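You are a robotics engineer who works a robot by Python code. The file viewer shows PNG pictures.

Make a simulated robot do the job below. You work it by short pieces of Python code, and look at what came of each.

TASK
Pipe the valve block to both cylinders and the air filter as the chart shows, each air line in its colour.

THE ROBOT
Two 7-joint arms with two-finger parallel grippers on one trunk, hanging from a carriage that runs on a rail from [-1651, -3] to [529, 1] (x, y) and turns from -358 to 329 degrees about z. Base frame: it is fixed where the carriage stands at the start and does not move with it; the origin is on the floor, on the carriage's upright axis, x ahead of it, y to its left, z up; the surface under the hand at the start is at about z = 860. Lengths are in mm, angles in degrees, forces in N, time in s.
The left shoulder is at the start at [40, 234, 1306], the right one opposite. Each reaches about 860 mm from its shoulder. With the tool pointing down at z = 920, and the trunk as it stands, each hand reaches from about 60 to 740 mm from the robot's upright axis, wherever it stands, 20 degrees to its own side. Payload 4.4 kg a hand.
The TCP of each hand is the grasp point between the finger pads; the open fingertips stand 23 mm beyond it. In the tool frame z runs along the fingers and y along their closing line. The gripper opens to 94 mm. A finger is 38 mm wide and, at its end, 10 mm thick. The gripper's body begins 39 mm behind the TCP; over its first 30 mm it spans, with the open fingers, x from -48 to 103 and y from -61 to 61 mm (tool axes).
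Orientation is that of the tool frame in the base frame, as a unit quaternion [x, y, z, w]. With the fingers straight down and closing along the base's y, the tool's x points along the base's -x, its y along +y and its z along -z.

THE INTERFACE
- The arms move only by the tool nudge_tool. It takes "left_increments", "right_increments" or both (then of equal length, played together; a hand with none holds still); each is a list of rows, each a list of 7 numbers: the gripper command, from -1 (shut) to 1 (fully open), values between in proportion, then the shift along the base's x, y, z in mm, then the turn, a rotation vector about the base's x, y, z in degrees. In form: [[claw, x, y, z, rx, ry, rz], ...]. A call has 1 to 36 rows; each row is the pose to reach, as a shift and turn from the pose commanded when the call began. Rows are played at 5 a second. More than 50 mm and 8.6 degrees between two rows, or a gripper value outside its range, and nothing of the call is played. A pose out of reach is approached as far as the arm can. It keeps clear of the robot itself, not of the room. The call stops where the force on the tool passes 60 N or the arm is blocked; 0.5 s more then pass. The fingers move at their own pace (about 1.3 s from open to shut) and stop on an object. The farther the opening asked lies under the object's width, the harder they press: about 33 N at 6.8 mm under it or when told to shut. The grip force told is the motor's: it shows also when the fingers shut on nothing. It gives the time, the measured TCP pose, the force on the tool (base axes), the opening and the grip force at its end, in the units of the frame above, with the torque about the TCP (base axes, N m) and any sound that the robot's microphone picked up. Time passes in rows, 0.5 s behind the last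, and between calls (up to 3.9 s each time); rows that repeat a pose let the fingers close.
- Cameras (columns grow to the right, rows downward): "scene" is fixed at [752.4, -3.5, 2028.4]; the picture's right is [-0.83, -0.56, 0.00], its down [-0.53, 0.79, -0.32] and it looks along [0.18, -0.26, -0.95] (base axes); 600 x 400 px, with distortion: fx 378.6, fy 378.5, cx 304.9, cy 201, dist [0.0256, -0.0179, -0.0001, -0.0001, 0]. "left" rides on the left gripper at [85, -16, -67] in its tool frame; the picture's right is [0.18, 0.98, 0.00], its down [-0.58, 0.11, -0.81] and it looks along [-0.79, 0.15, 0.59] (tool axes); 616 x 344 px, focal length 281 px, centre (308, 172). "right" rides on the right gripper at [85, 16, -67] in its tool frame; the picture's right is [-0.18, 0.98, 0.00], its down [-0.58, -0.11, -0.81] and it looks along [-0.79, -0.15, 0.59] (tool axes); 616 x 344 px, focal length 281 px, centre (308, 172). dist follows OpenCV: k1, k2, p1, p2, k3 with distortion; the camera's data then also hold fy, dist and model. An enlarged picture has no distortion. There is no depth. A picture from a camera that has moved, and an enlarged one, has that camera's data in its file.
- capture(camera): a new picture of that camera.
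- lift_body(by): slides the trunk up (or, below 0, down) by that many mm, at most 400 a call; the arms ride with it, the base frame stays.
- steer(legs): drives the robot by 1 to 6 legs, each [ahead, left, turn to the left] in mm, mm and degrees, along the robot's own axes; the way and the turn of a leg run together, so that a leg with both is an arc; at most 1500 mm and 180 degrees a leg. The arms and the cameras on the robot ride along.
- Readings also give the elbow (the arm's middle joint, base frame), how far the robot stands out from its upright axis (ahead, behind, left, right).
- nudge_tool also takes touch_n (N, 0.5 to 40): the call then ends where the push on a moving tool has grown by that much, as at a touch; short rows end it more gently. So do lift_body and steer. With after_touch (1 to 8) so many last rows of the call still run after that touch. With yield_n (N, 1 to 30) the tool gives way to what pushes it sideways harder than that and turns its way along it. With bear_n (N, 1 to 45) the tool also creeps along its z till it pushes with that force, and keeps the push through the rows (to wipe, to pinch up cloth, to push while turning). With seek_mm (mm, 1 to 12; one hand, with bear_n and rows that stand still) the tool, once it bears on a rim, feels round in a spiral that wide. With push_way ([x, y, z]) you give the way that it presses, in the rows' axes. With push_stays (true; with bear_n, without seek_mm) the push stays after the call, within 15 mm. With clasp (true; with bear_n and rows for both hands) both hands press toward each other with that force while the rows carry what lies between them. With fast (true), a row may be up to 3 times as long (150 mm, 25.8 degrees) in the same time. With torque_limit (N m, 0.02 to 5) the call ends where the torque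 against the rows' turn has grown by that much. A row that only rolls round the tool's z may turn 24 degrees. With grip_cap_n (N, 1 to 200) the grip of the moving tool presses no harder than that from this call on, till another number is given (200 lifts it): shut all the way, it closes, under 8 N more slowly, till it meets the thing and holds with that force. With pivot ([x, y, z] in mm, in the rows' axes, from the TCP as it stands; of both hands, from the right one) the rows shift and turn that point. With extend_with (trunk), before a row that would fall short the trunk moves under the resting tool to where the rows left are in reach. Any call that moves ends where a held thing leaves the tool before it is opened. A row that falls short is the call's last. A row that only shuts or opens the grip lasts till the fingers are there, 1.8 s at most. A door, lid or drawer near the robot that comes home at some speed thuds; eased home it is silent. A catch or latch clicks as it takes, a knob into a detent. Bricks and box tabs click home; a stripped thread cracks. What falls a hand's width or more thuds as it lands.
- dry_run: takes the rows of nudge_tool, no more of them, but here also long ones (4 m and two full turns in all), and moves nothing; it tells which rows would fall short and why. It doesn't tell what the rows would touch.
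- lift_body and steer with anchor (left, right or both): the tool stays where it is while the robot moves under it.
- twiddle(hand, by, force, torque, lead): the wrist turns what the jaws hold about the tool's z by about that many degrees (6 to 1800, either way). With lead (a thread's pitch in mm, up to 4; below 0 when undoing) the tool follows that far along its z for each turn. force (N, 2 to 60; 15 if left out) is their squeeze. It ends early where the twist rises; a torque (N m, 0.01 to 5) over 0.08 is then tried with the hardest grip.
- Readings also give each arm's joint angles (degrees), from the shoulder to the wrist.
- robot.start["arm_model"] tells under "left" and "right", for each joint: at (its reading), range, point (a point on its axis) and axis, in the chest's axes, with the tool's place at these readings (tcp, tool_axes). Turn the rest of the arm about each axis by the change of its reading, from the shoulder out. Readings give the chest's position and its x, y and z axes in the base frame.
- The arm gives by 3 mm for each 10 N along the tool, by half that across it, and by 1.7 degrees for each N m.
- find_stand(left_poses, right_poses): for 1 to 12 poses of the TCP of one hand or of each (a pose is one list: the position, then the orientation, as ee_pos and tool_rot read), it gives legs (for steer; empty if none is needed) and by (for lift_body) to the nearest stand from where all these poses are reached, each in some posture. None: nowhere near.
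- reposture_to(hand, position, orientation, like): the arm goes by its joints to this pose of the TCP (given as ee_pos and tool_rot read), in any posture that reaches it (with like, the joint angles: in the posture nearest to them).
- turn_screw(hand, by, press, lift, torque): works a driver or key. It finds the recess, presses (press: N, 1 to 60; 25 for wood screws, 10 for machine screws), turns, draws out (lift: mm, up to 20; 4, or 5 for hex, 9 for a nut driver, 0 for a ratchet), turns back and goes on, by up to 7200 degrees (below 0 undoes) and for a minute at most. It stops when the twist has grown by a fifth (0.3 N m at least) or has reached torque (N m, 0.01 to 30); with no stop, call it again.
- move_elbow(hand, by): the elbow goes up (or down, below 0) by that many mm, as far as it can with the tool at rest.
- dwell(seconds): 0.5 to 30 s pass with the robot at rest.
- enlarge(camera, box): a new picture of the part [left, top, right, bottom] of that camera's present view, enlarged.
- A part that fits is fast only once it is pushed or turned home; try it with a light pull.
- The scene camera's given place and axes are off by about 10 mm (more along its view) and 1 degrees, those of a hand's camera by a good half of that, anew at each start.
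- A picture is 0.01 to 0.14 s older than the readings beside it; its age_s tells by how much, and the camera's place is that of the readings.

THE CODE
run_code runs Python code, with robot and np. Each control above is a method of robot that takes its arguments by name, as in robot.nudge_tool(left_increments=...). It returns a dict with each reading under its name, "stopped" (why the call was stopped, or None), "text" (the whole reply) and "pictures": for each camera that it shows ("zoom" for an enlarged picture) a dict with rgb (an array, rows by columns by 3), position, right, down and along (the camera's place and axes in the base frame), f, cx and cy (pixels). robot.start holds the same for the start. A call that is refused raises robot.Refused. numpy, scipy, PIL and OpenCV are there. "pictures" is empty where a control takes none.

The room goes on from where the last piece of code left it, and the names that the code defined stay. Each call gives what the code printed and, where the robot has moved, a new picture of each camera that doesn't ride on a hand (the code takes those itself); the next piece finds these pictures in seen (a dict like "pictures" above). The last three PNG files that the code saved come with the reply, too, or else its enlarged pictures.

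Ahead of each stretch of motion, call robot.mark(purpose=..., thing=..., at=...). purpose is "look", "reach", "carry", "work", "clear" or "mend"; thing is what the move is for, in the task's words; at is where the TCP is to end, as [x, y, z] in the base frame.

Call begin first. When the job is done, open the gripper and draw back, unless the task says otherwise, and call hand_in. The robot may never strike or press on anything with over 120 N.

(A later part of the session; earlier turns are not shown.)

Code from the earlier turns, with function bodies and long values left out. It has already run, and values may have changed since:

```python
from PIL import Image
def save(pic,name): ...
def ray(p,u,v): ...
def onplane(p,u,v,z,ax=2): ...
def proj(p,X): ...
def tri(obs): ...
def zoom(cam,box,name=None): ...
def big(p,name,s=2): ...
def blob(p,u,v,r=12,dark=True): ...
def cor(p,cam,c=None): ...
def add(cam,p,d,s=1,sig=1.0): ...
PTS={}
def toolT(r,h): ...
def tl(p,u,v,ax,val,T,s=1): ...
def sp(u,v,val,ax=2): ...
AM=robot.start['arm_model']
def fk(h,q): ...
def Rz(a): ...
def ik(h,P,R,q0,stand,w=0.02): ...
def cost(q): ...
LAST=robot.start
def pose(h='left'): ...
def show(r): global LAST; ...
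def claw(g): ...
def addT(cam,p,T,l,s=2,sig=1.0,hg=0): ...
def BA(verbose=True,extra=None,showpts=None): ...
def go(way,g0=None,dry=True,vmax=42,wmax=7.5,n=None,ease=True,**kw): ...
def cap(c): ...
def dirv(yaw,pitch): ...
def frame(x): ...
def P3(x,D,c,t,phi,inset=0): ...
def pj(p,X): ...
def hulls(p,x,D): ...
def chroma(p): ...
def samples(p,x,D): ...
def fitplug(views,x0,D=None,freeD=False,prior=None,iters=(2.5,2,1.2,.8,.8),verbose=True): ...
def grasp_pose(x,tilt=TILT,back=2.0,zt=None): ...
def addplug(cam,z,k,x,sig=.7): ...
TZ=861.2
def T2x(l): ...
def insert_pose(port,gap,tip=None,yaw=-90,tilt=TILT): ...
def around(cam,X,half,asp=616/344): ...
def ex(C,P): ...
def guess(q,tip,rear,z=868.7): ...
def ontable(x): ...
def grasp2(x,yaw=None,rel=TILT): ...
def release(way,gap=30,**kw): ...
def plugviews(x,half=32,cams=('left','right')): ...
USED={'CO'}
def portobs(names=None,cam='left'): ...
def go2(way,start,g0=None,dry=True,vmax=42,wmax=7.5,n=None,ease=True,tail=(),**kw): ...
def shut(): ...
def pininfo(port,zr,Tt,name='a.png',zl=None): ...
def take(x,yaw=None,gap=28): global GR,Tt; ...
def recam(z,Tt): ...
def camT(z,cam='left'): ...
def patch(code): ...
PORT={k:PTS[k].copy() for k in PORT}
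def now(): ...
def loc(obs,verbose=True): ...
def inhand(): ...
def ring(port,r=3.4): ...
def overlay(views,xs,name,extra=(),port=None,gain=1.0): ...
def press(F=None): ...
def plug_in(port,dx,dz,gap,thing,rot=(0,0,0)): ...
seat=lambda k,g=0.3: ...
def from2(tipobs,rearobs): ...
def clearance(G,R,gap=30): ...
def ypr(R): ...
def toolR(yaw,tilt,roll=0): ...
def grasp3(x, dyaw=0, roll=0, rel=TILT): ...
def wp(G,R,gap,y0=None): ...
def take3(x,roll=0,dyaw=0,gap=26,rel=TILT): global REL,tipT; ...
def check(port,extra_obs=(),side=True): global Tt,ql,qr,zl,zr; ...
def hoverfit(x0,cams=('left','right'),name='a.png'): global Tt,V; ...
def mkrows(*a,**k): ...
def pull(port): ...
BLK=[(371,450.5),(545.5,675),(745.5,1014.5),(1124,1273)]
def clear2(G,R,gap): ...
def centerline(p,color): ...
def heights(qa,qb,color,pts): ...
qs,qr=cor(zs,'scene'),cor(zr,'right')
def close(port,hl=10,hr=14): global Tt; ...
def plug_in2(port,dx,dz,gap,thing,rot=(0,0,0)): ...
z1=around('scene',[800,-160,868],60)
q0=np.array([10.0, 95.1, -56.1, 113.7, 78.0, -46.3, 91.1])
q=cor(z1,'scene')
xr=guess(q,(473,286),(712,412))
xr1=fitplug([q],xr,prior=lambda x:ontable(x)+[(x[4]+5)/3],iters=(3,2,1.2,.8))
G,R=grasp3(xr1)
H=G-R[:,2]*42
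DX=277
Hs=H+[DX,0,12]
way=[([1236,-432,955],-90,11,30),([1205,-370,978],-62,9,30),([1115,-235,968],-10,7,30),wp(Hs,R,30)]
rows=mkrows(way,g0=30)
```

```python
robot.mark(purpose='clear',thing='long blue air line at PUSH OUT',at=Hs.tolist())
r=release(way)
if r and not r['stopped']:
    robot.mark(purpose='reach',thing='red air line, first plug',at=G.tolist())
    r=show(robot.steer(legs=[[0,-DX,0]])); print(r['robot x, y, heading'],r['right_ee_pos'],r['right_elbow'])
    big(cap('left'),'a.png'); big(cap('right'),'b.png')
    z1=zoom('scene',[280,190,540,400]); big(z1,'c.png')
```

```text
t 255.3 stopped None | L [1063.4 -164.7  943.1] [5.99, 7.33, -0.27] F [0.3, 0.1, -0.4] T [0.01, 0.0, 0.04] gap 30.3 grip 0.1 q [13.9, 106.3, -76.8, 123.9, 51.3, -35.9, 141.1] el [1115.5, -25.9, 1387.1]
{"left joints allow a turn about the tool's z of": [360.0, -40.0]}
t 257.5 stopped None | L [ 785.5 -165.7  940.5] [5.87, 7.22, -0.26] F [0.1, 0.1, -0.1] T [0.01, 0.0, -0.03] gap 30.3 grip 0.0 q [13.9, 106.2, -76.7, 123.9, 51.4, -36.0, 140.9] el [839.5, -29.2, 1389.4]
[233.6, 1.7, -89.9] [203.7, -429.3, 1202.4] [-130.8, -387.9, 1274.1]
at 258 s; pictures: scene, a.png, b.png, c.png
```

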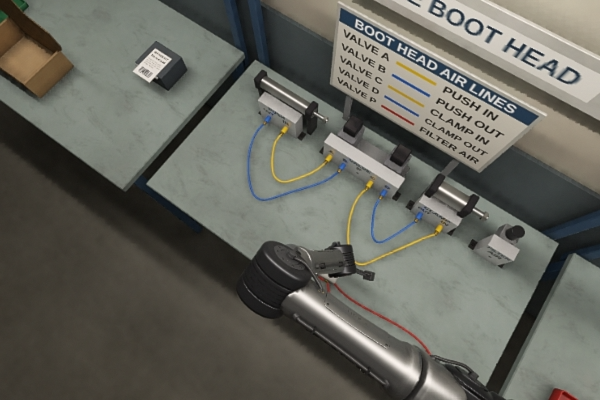

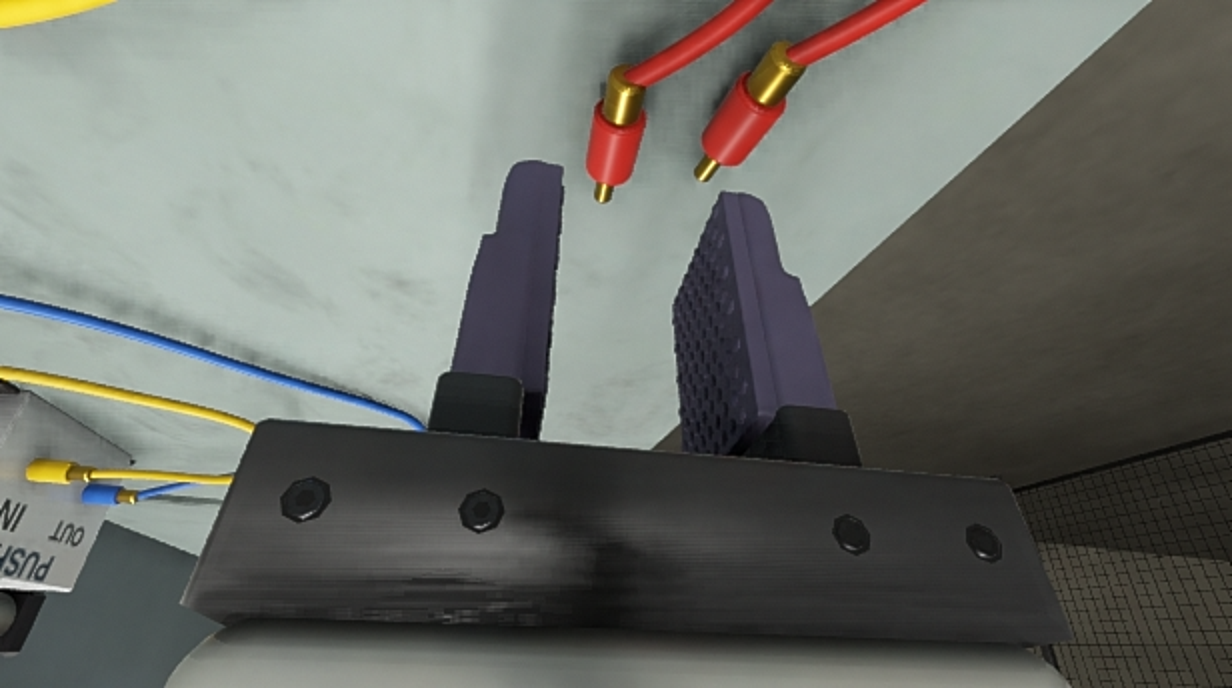

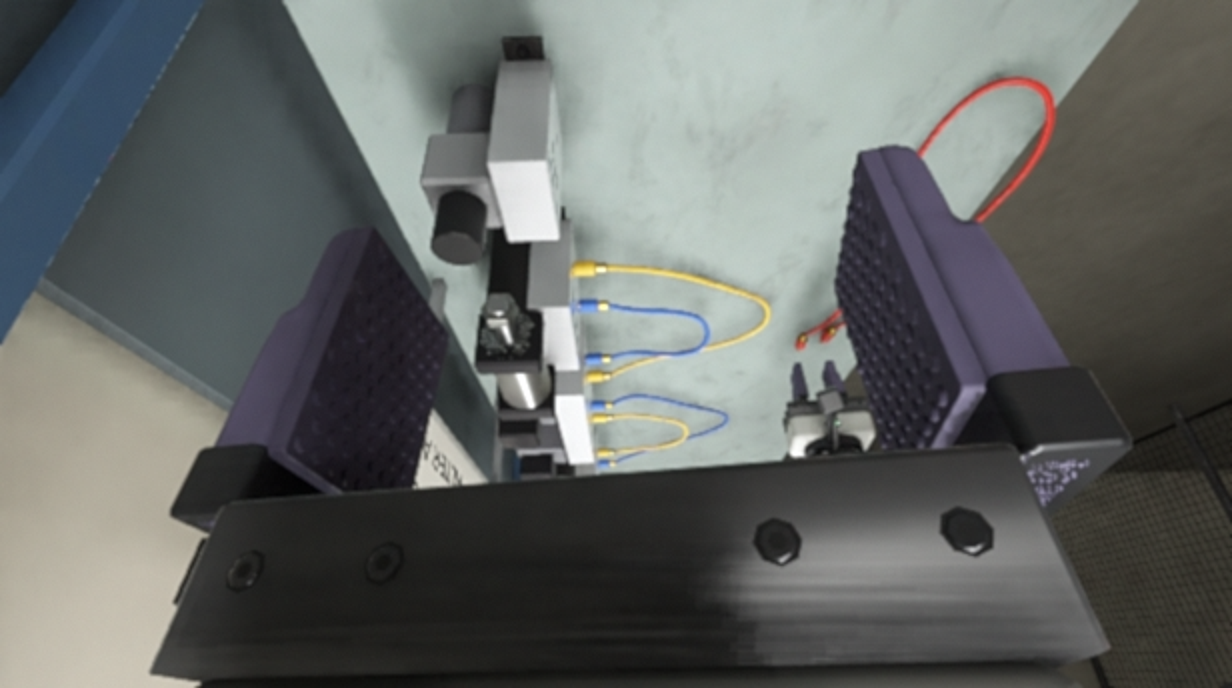

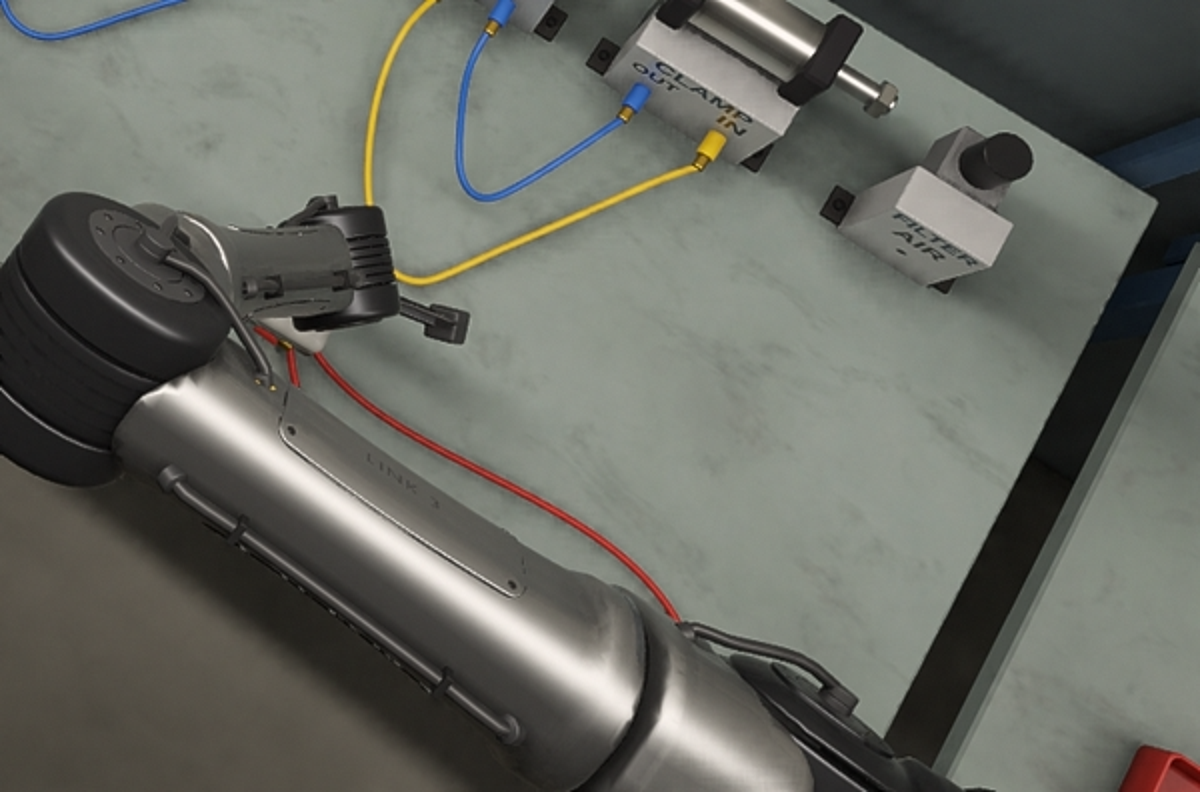

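```python
Tt=now(); L=cap('left'); qL=recam(L,Tt)
xa=guess(qL,(602,200),(624,76)); xb=guess(qL,(702,179),(787,52)); xa[4]=xb[4]=-5
mid=(xa[:3]+xb[:3])/2-[24,0,0]
zl_=around('left',mid,36); zr_=around('right',mid,36); V=[recam(zl_,Tt),cor(zr_,'right')]
xr1=fitplug(V,xa,prior=ontable,iters=(4,3,2,1.2,.8,.8)); xr2=fitplug(V[:1],xb,prior=ontable,iters=(4,3,2,1.2,.8,.8))
overlay(V,[xr1,xr2],'a.png')
G,R=grasp3(xr1)
for s in (0,14,35,47.5):
    print(s,np.round(R.T@(xr2[:3]-dirv(xr2[3],xr2[4])*s-G),1))
pts=centerline(qL,'r'); W=np.array([onplane(qL,u,v,866) for u,v in pts]); Wt=(W-G)@R; print(np.round(Wt[(Wt[:,0]>10)][::6],0).tolist())
```

```text
len 46.2
len 45.4
plug [ 831.5 -161.4  864.9    6.3   -0. ] n [36, 16] rms 2.19 sleeve z 864.9 
plug [ 809.2 -134.7  867.1   -2.8   -6.4] n [39] rms 0.93 sleeve z 869.8 
0 [-17.2  28.9  20.5]
14 [-4.  31.1 16.3]
35 [15.8 34.4 10. ]
47.5 [27.6 36.4  6.3]
[[36.0, 23.0, 11.0], [34.0, 23.0, 12.0], [39.0, 55.0, 11.0], [32.0, 22.0, 12.0], [31.0, 21.0, 12.0], [31.0, 21.0, 12.0], [30.0, 20.0, 12.0], [30.0, 20.0, 12.0], [29.0, 20.0, 13.0], [29.0, 20.0, 13.0], [28.0, 19.0, 13.0], [27.0, 18.0, 13.0], [27.0, 17.0, 13.0], [26.0, 16.0, 13.0], [32.0, 49.0, 12.0], [32.0, 48.0, 12.0], [31.0, 47.0, 12.0], [30.0, 47.0, 12.0], [30.0, 46.0, 12.0], [29.0, 45.0, 13.0], [28.0, 45.0, 13.0], [28.0, 44.0, 13.0], [27.0, 42.0, 13.0], [26.0, 40.0, 13.0], [20.0, 11.0, 14.0], [18.0, 10.0, 15.0], [17.0, 8.0, 15.0], [16.0, 7.0, 15.0], [14.0, 5.0, 15.0], [12.0, 3.0, 16.0], [11.0, 42.0, 16.0]]
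at 258 s; pictures: a.png
```

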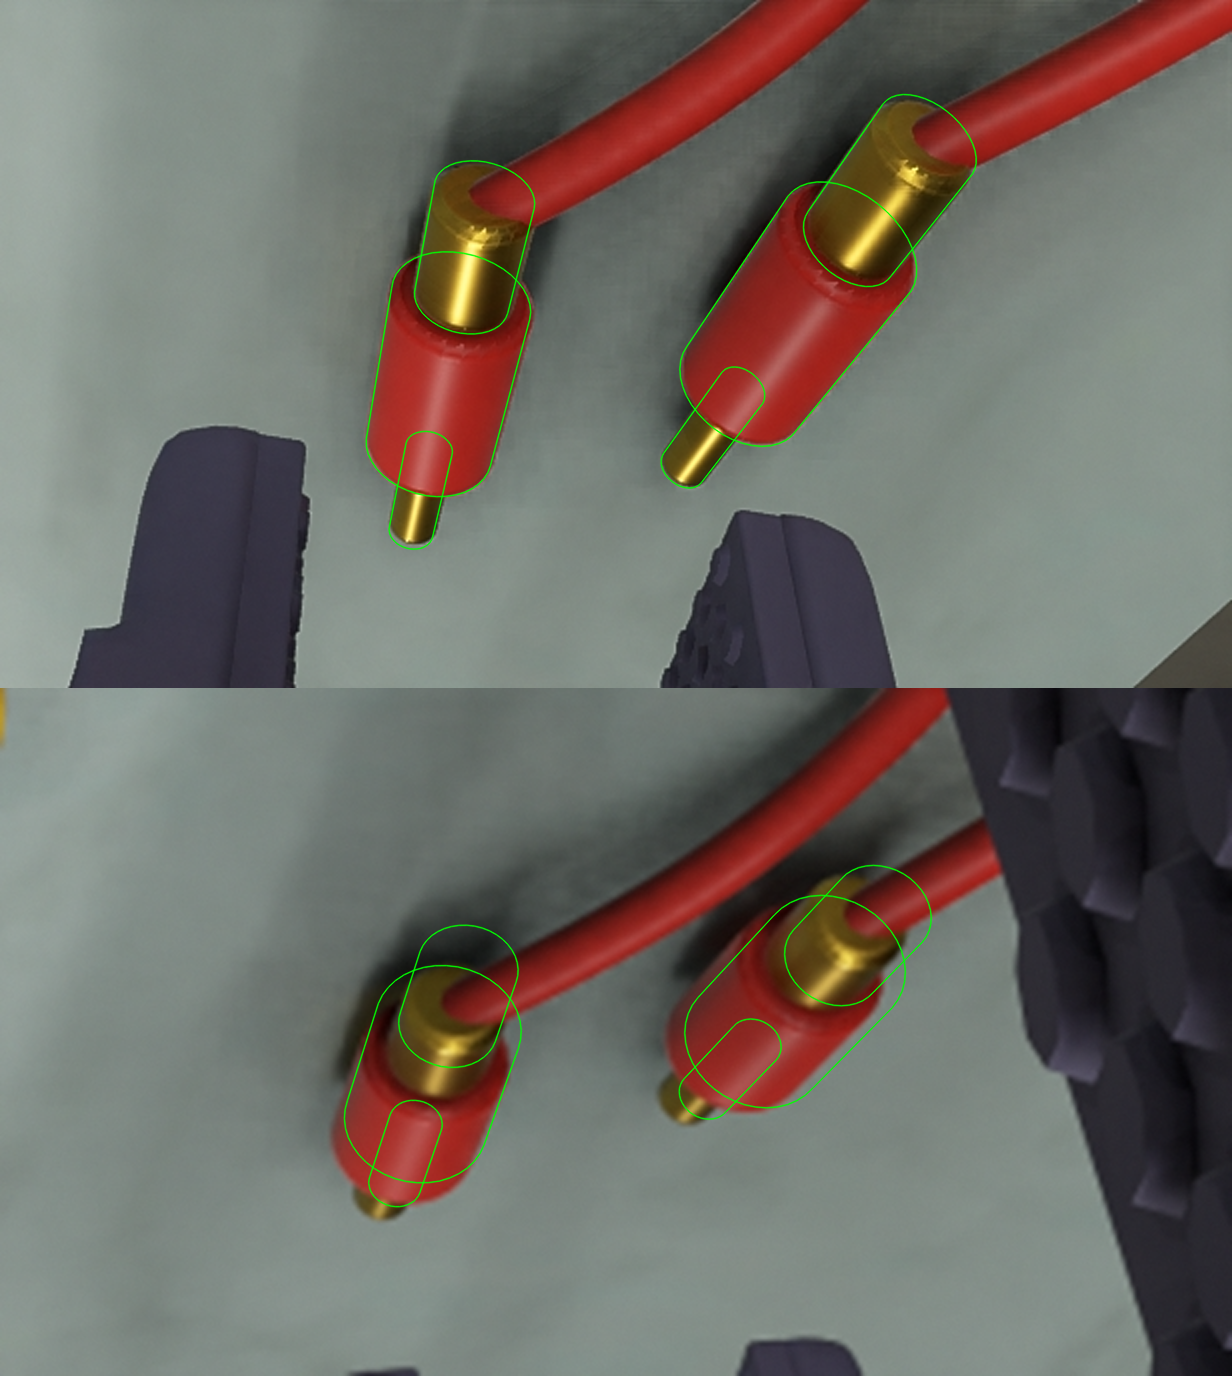

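```python
xa[4]=-5
xl=fitplug(V[:1],xa,prior=ontable,iters=(4,3,2,1.2,.8,.8)); xrr=fitplug(V[1:],xl,prior=ontable,iters=(4,3,2,1.2,.8,.8))
overlay(V[:1],[xl],'a.png'); overlay(V[1:],[xrr],'b.png')
G,R=grasp3(xl); print(G,ypr(R),clear2(G,R,24))
for s in (0,14,35,47.5):
    print(s,np.round(R.T@(xr2[:3]-dirv(xr2[3],xr2[4])*s-G),1))
```

```text
plug [ 827.8 -162.1  867.7    6.5   -3.1] n [37] rms 0.55 sleeve z 869.0 
plug [ 829.4 -164.1  867.7    6.2   -3.3] n [27] rms 1.16 sleeve z 869.1 
[ 789.2 -166.5  888.8] (6.509797950091484, 7.869719761115643, 0.0) (252.4, 2.4)
0 [-20.3  29.3  24.8]
14 [-7.  31.5 21.4]
35 [13.1 34.9 16.2]
47.5 [25.1 36.9 13.1]
at 258 s; pictures: a.png, b.png
```

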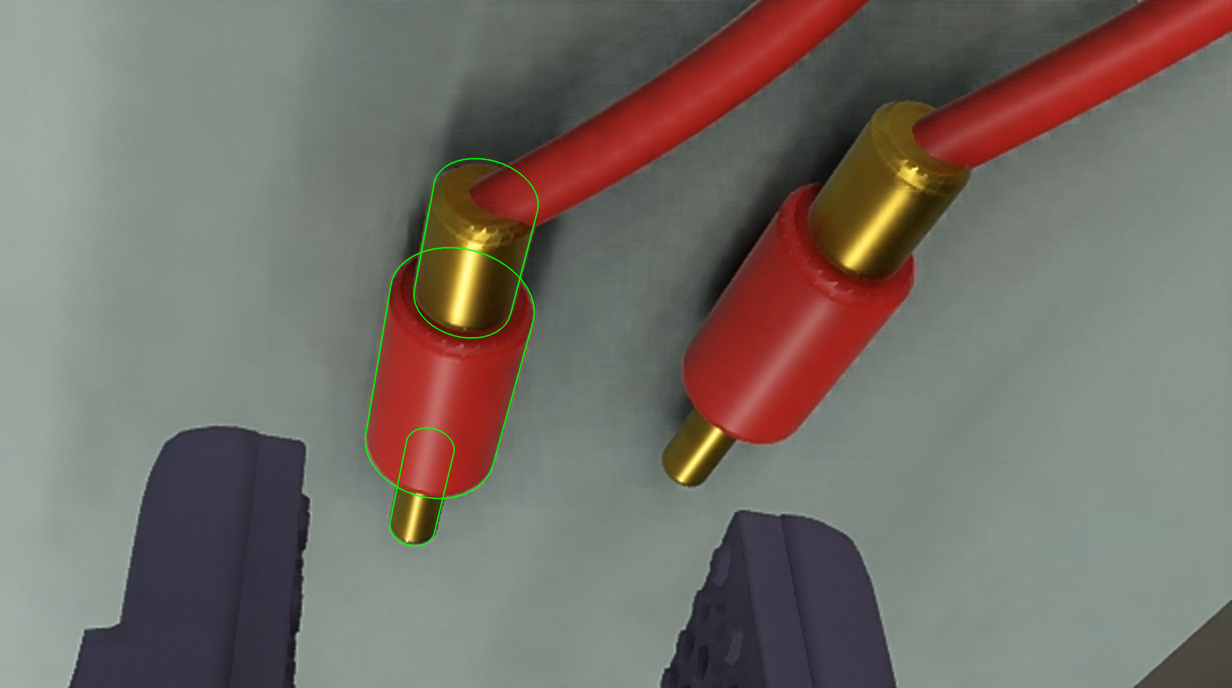

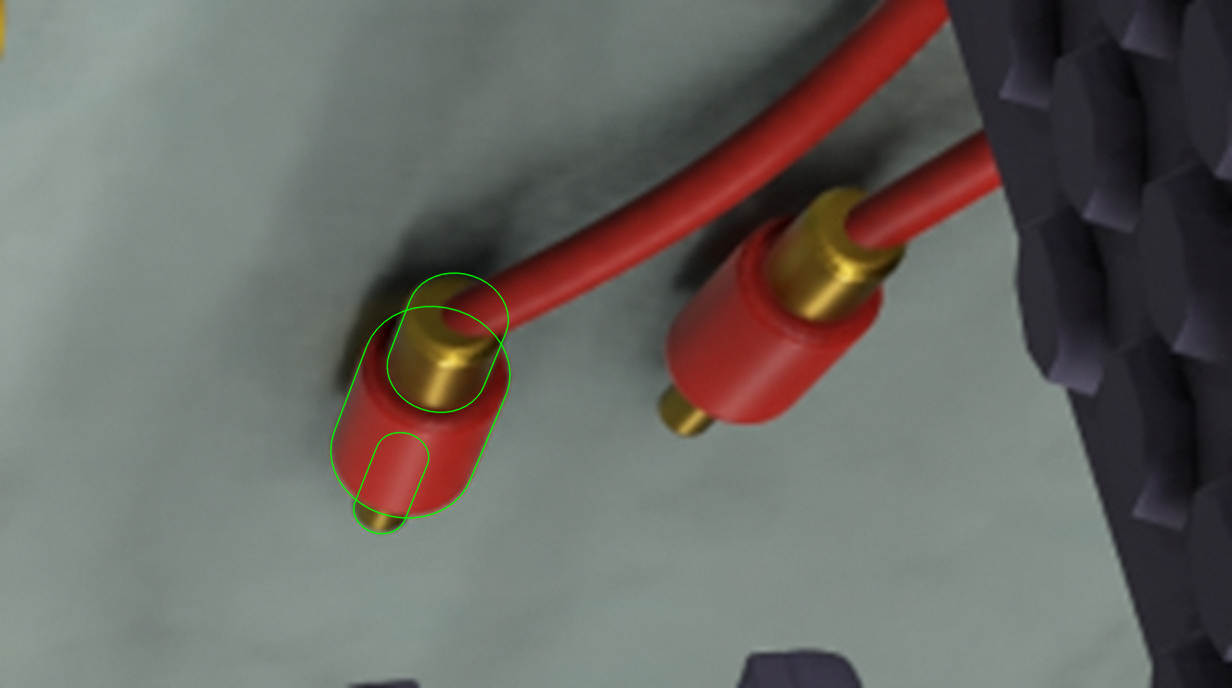

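```python
xl[4]=-3.5
ok=take3(xl,gap=25); print(ok)
Tt=now(); x0=inhand(); zl_=around('left',x0[:3]-dirv(x0[3],x0[4])*26,34); zr_=around('right',x0[:3]-dirv(x0[3],x0[4])*26,34)
overlay([recam(zl_,Tt),cor(zr_,'right')],[x0],'a.png',gain=1.2)
```

```text
grasp [ 789.3 -166.5  889.1] [6.5 7.5 0. ] (252.5, 2.7) tipT [-35.6   0.   26.3]
t 260.6 stopped None | L [ 789.3 -167.2  889.9] [6.33, 7.46, -0.07] F [0.1, 0.4, -0.9] T [-0.01, 0.01, 0.0] gap 25.4 grip 0.1 q [13.2, 98.4, -78.7, 116.9, 46.7, -35.5, 143.9] el [840.3, -41.8, 1341.1]
{"left joints allow a turn about the tool's z of": [360.0, -30.0]}
t 261.5 stopped None | L [ 790.3 -167.   889.5] [6.33, 7.58, -0.07] F [0.5, -0.7, -0.2] T [0.02, 0.01, -0.02] gap 13.4 grip 32.9 q [13.1, 98.5, -78.8, 116.8, 46.7, -35.3, 143.8] el [846.1, -40.9, 1339.4]
{"left joints allow a turn about the tool's z of": [360.0, -30.0]}
True
at 262 s; pictures: scene, a.png
```

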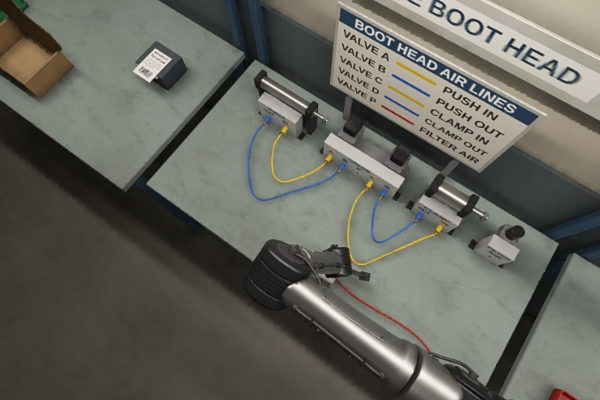

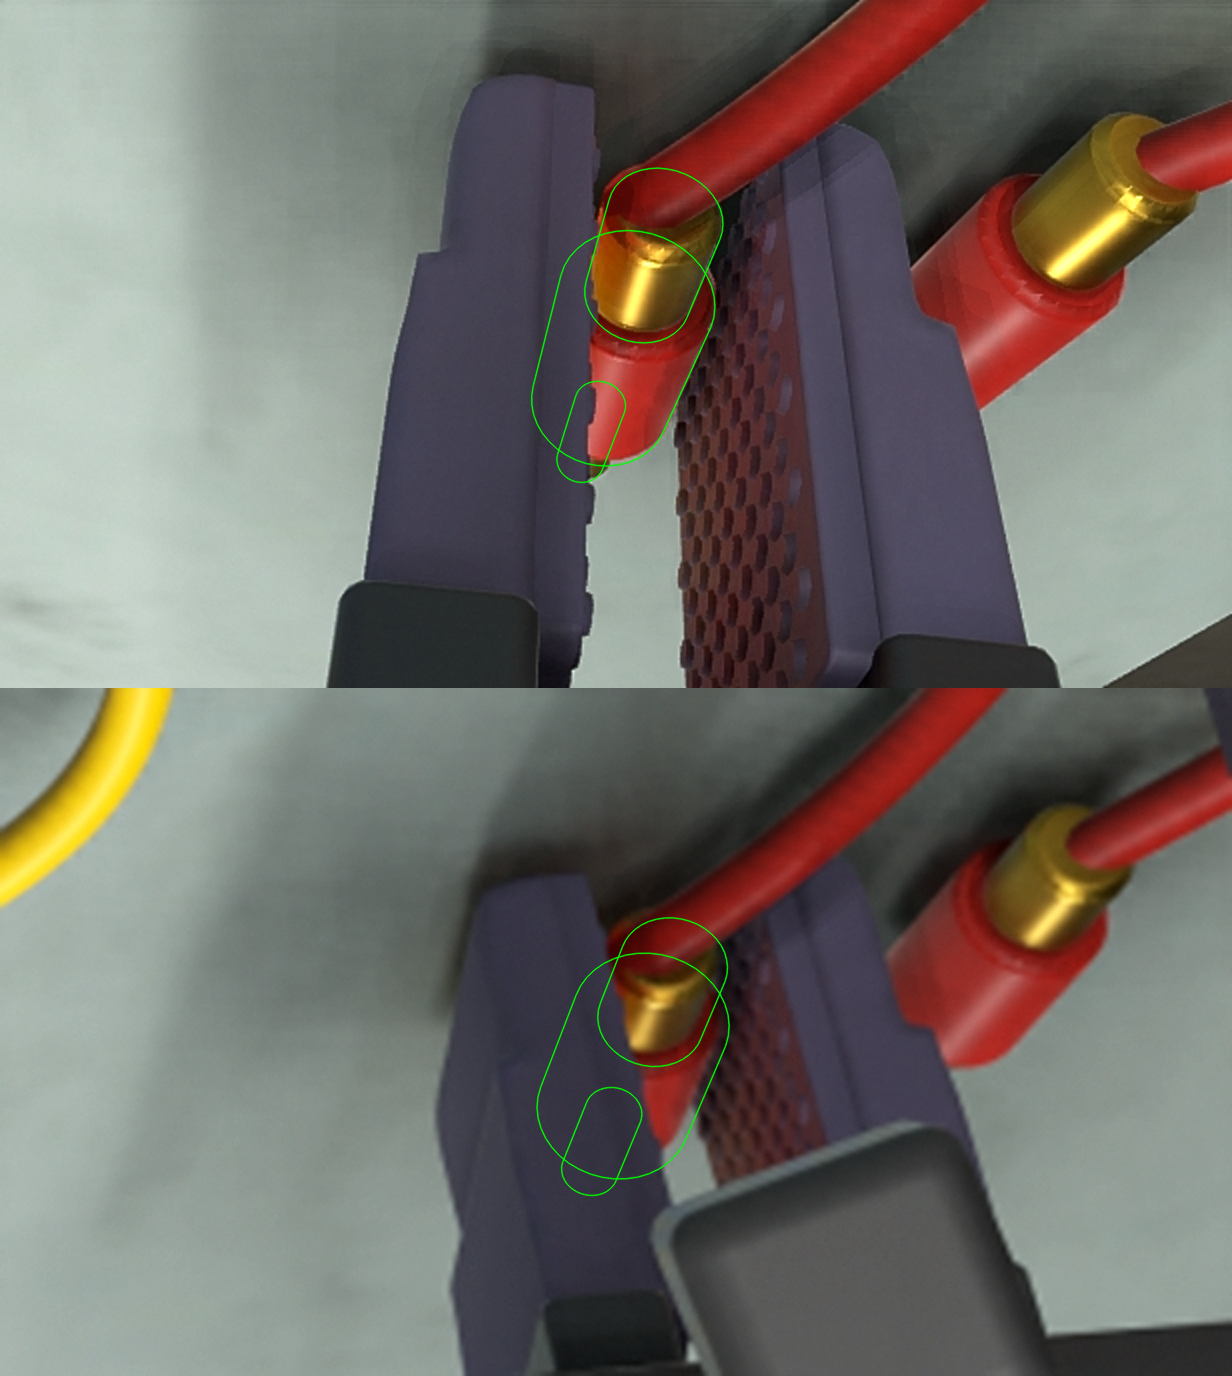

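```python
Pi=insert_pose('F',10)+[0,0,2.0]; print(Pi)
robot.mark(purpose='carry',thing='red air line to FILTER AIR',at=Pi.tolist())
way=[([789,-175,915],5,8,0),([780,-225,960],-5,9,0),([735,-305,988],-28,10,0),([635,-365,990],-55,11,0),([505,-392,958],-78,11,0),([422,-402,928],-88,11,0),(Pi,-90,11,0)]
r=go(way,g0=0,vmax=30)
if r:
    x0=check('F')
    big(cap('right'),'b.png')
```

```text
[ 410.  -421.2  922.3]
t 266.2 stopped None | L [ 409. -422.  923.] [-89.87, 10.87, 0.31] F [-0.1, 0.6, -0.3] T [-0.01, -0.01, 0.02] gap 13.4 grip 32.9 q [35.6, 40.8, -63.9, 115.9, 39.4, -89.4, 63.8] el [691.7, -225.1, 1077.4]
{"left joints allow a turn about the tool's z of": [280.0, -170.0]}
ports []
loc [0.0, 0.0, 0.0, 0.0, 0.0, 0.0] res [] true TCP [ 411.4 -421.6  921.6]
model tip - port [1.7 9.6 1.2] [-89.9  10.8   0.5]
at 267 s; pictures: scene, a.png, b.png
```

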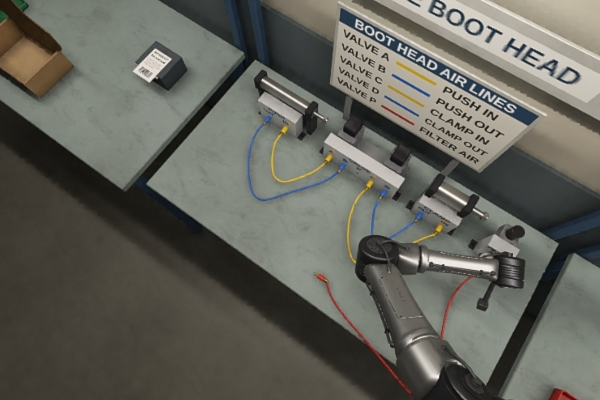

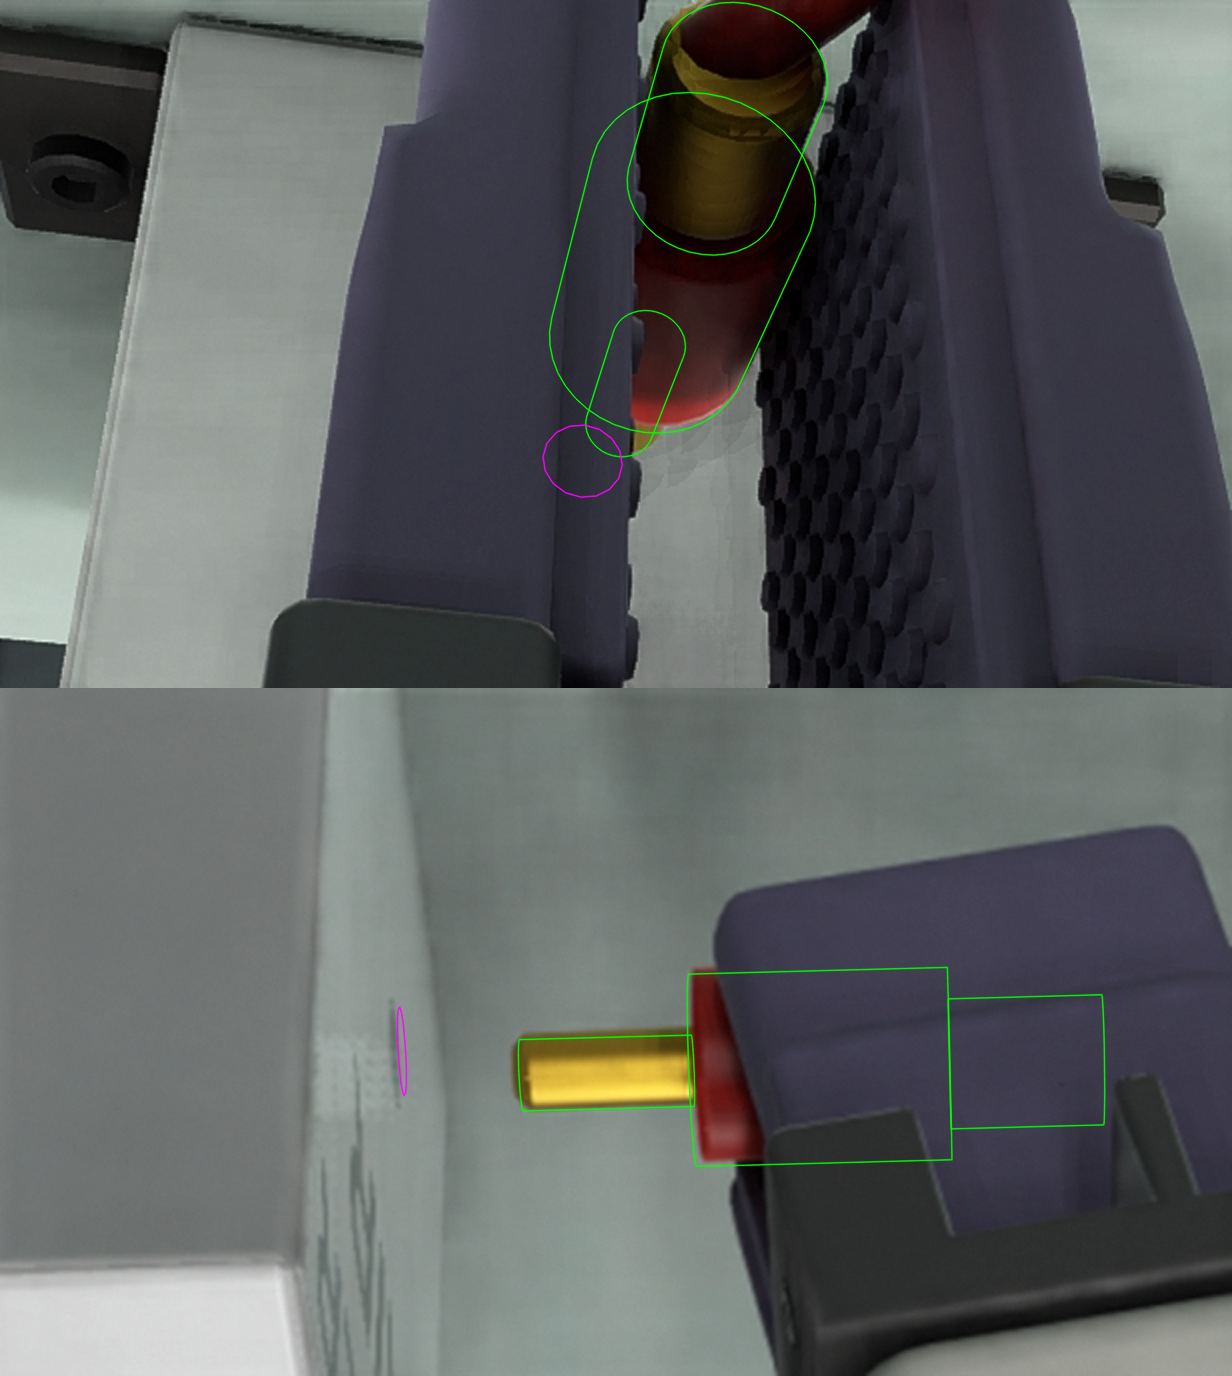

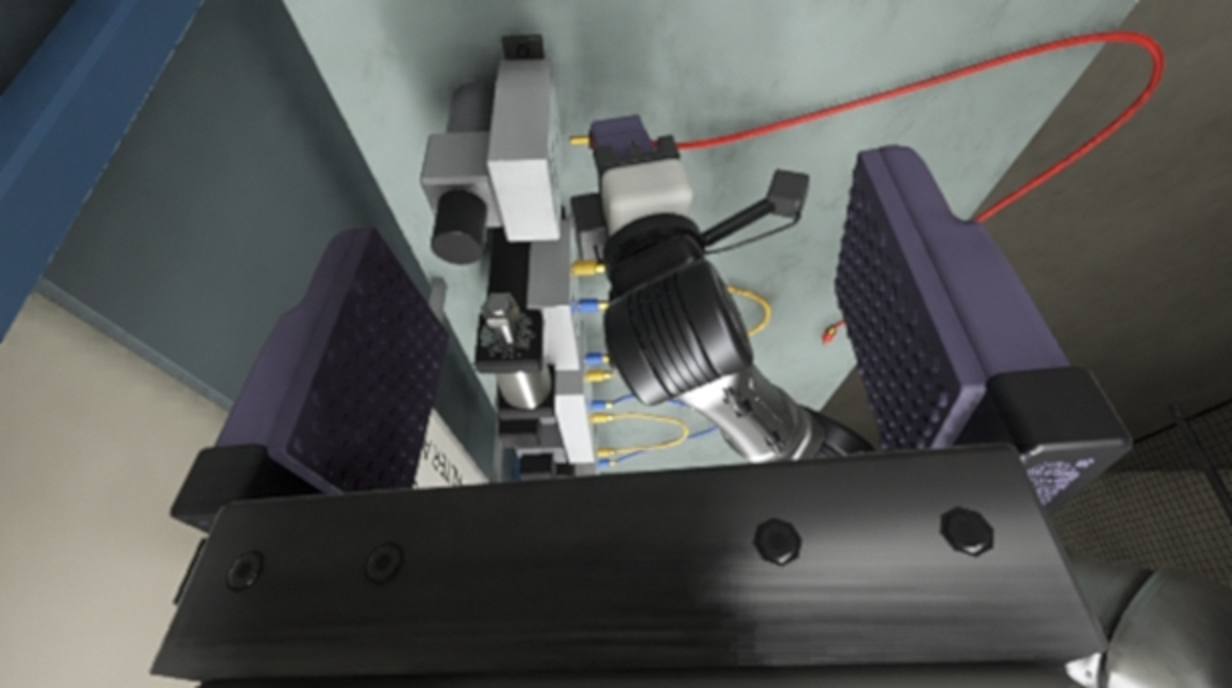

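```python
zF=around('left',PORT['F']+[0,0,-22],42); qF=recam(zF,Tt)
overlay([qF],[inhand()],'a.png',port='F',gain=1.2)
zS=around('scene',PORT['F'],60); big(zS,'b.png')
print(BLK, list(PTS))
for X in (PORT['F'],): print([np.round((proj(qr,X+d)-proj(qr,X))*2,1) for d in np.eye(3)])
```

```text
[(371, 450.5), (545.5, 675), (745.5, 1014.5), (1124, 1273)] ['A', 'B', 'C', 'CI', 'CO', 'D', 'F', 'P', 'PI', 'PO', 'cFBL', 'cFBR', 'cFTL', 'cFTR', 'fBTL', 'fBTR', 'fFBL', 'fFBR', 'fFTL', 'fFTR', 'pBTR', 'pFBL', 'pFBR', 'pFTL', 'pFTR', 'vBTL', 'vBTR', 'vFBL', 'vFTL', 'vFTR', 'yL1tip', 'yL2tip', 'bS1tip', 'bS2tip', 'yS1tip', 'yS2tip', 'bS1_a', 'bS1_b', 'yS1_a', 'yS1_b', 'yS2_a', 'yS2_b', 'bS2_a', 'bS2_b']
[array([1.3, 9.9]), array([12.3, -0.3]), array([-0.4,  8.5])]
at 267 s; pictures: a.png, b.png
```

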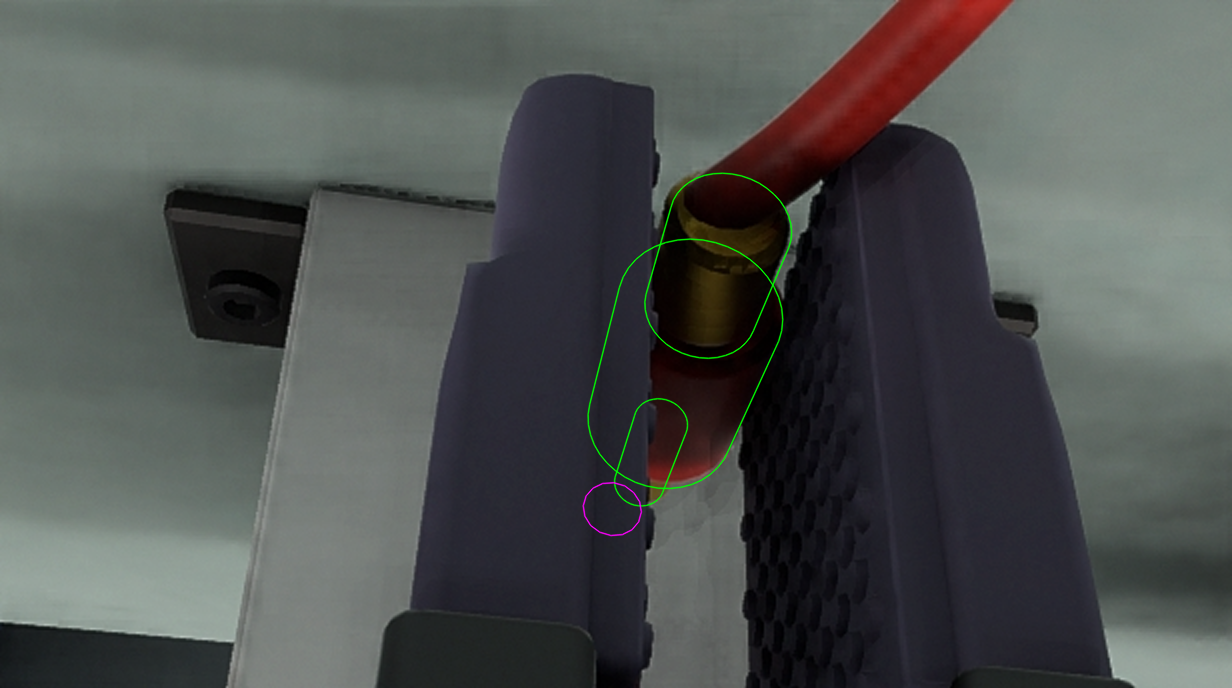

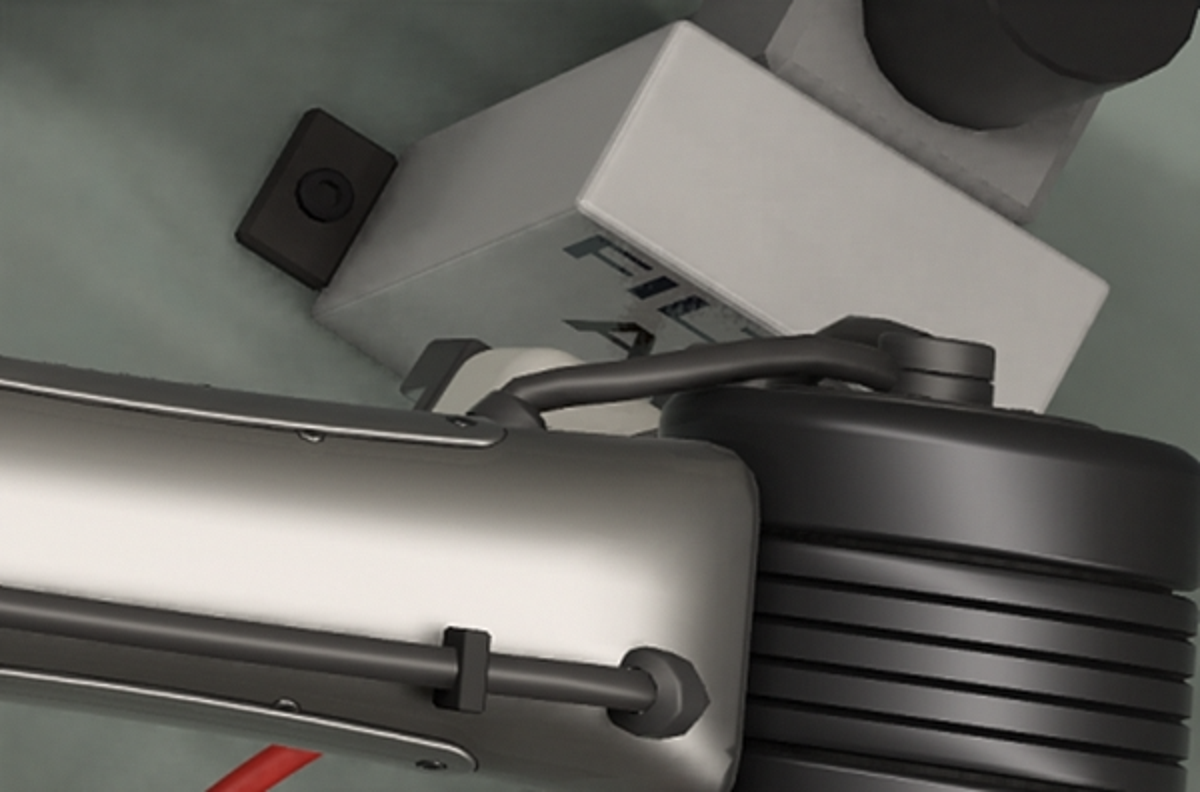

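```python
a=onplane(qF,164/2-.25,208/2-.25,TZ+3); b=onplane(qF,1039/2-.25,321/2-.25,TZ+3); c=onplane(qF,312/2-.25,191/2-.25,TZ)
print(a,b,(a+b)/2,c, onplane(qF,312/2-.25,191/2-.25,-471,1), onplane(qF,228/2-.25,680/2-.25,-471,1))
print({k:np.round(PTS[k],1) for k in PTS if k.startswith('f') or k=='F'})
```

```text
[ 352.7 -476.2  864.2] [ 467.4 -475.5  864.2] [ 410.  -475.8  864.2] [ 370.4 -472.7  861.2] [ 370.7 -471.   862.5] [ 370.7 -471.   925.9]
{'F': array([ 410. , -471.1,  901.3]), 'fBTL': array([ 449.7, -510.5,  968.7]), 'fBTR': array([ 370.3, -510.4,  968.6]), 'fFBL': array([ 449.5, -471.9,  861.6]), 'fFBR': array([ 370.7, -471.8,  861.4]), 'fFTL': array([ 449.2, -471.5,  968.6]), 'fFTR': array([ 370.5, -471.7,  968.5])}
at 267 s; pictures: none, as the robot has not moved
```

```python
ok=plug_in2('F',-1.8,0.2,9.4,'red air line into FILTER AIR'); print(ok,USED)
x0=check('F')
```

```text
t 269.2 stopped None | L [ 407.5 -441.3  921.1] [-89.81, 10.3, 0.55] F [3.7, 9.0, 0.6] T [0.13, -0.08, 0.13] gap 13.4 grip 32.9 q [38.2, 39.4, -64.3, 112.0, 41.4, -89.0, 62.3] el [684.3, -240.4, 1083.5]
{"left joints allow a turn about the tool's z of": [270.0, -170.0]}
went 19.8 of 23.4
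t 270.9 stopped None | L [ 408.9 -445.8  921.2] [-89.96, 9.74, 0.48] F [4.6, 16.8, 1.0] T [0.33, -0.08, 0.11] gap 13.3 grip 33.1 q [38.8, 38.9, -64.0, 110.6, 42.2, -89.0, 61.3] el [680.4, -242.0, 1083.3]
{"left joints allow a turn about the tool's z of": [270.0, -170.0], 'heard': 'snap'}
depth 15.9
t 272.2 stopped None | L [ 409.2 -445.2  921.7] [-89.81, 10.8, 0.55] F [1.6, -6.7, -7.1] T [0.07, -0.05, 0.05] gap 13.4 grip 33.2 q [38.0, 39.4, -64.0, 111.8, 41.0, -88.7, 62.1] el [684.3, -239.4, 1082.9]
{"left joints allow a turn about the tool's z of": [270.0, -170.0]}
gave by 0.7 pull [1.6, -6.7, -7.1]
True {'CI', 'PI', 'CO', 'D', 'A', 'B', 'F', 'C', 'PO'}
ports []
loc [0.0, 0.0, 0.0, 0.0, 0.0, 0.0] res [] true TCP [ 409.5 -446.2  920.7]
model tip - port [ -0.1 -15.    0.3] [-89.7  10.8   0.5]
at 272 s; pictures: scene, a.png
```

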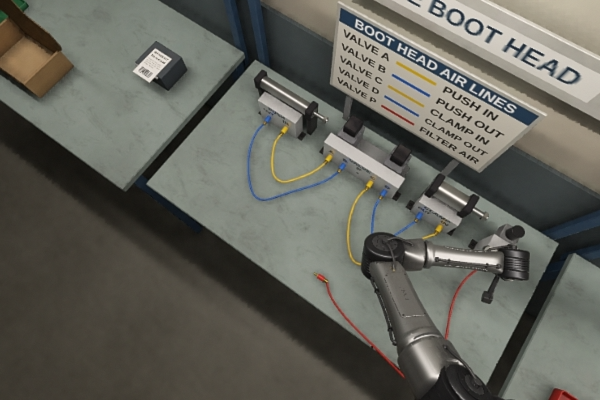

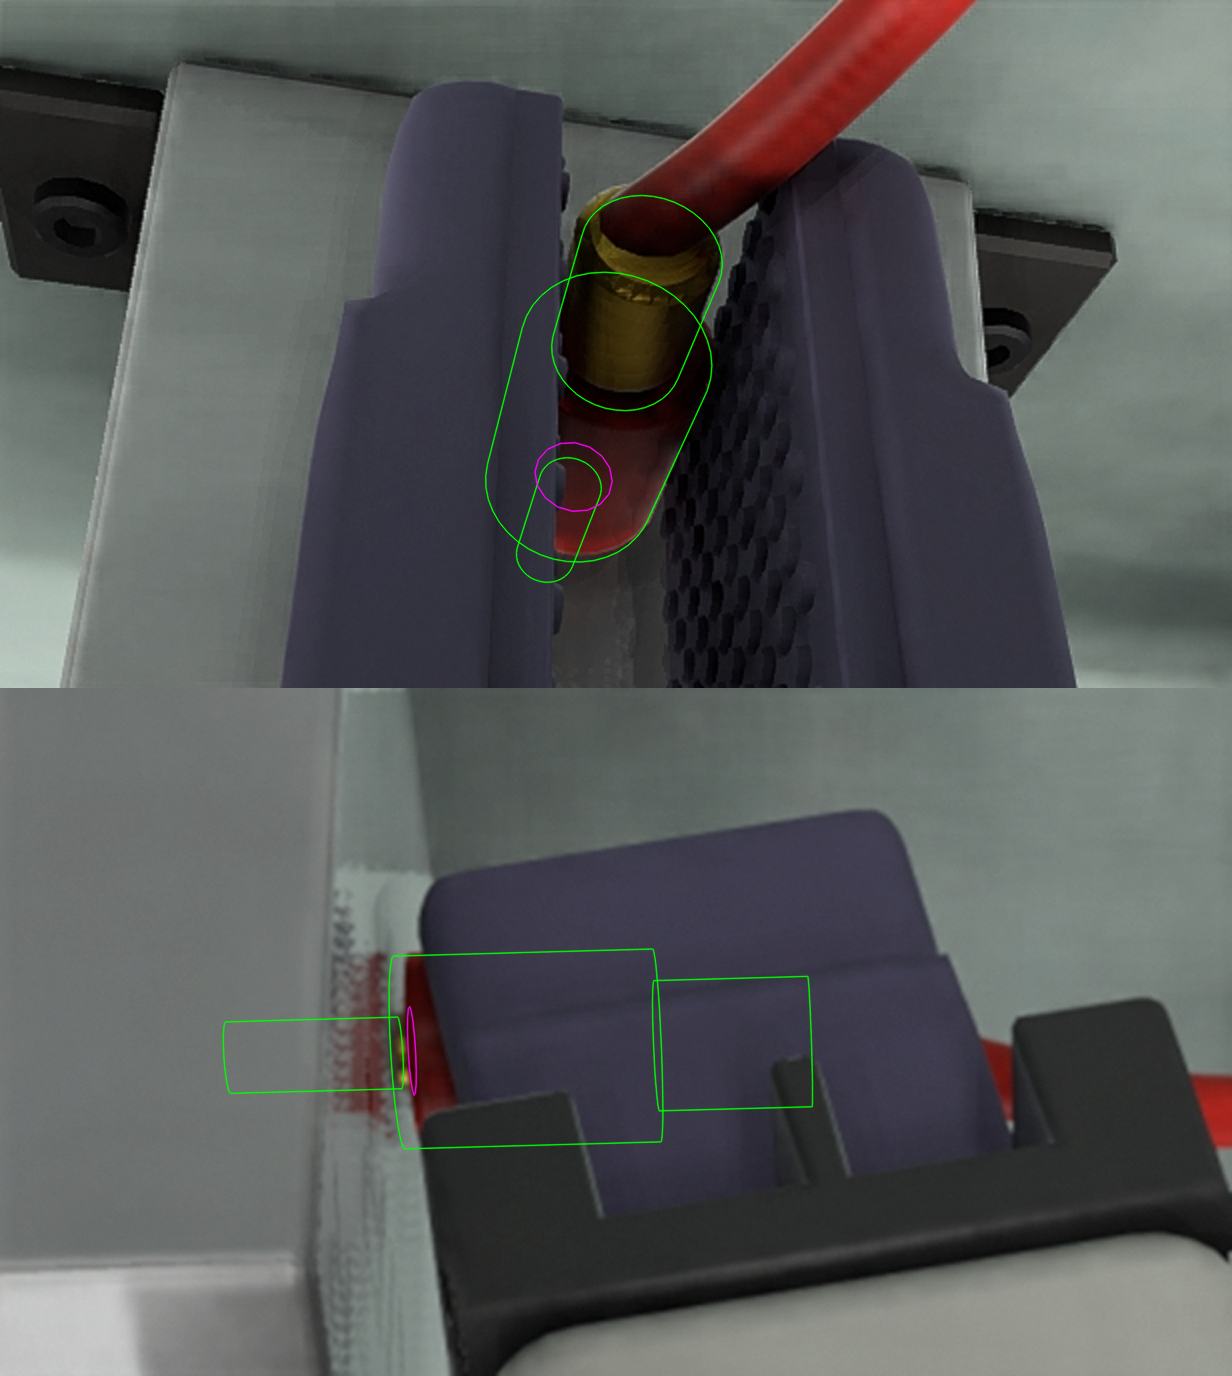

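```python
c=xr2[:3]-dirv(xr2[3],xr2[4])*24
za=around('scene',c,35); zb=around('right',c,40)
Va=[cor(za,'scene'),cor(zb,'right')]
xs_=fitplug(Va[:1],xr2,prior=lambda x:ontable(x)+[(x[4]+6)/3],iters=(6,5,4,3,2,1.2,.8)); xq_=fitplug(Va[1:],xs_,prior=ontable,iters=(4,3,2,1.2,.8))
overlay(Va,[xs_],'a.png'); big(cap('right'),'b.png')
```

```text
plug [ 814.5 -130.8  868.6    2.3   -0. ] n [44] rms 1.22 sleeve z 868.6 
plug [ 812.4 -132.4  868.1    1.4   -2.5] n [29] rms 1.11 sleeve z 869.2
at 272 s; pictures: a.png, b.png
```

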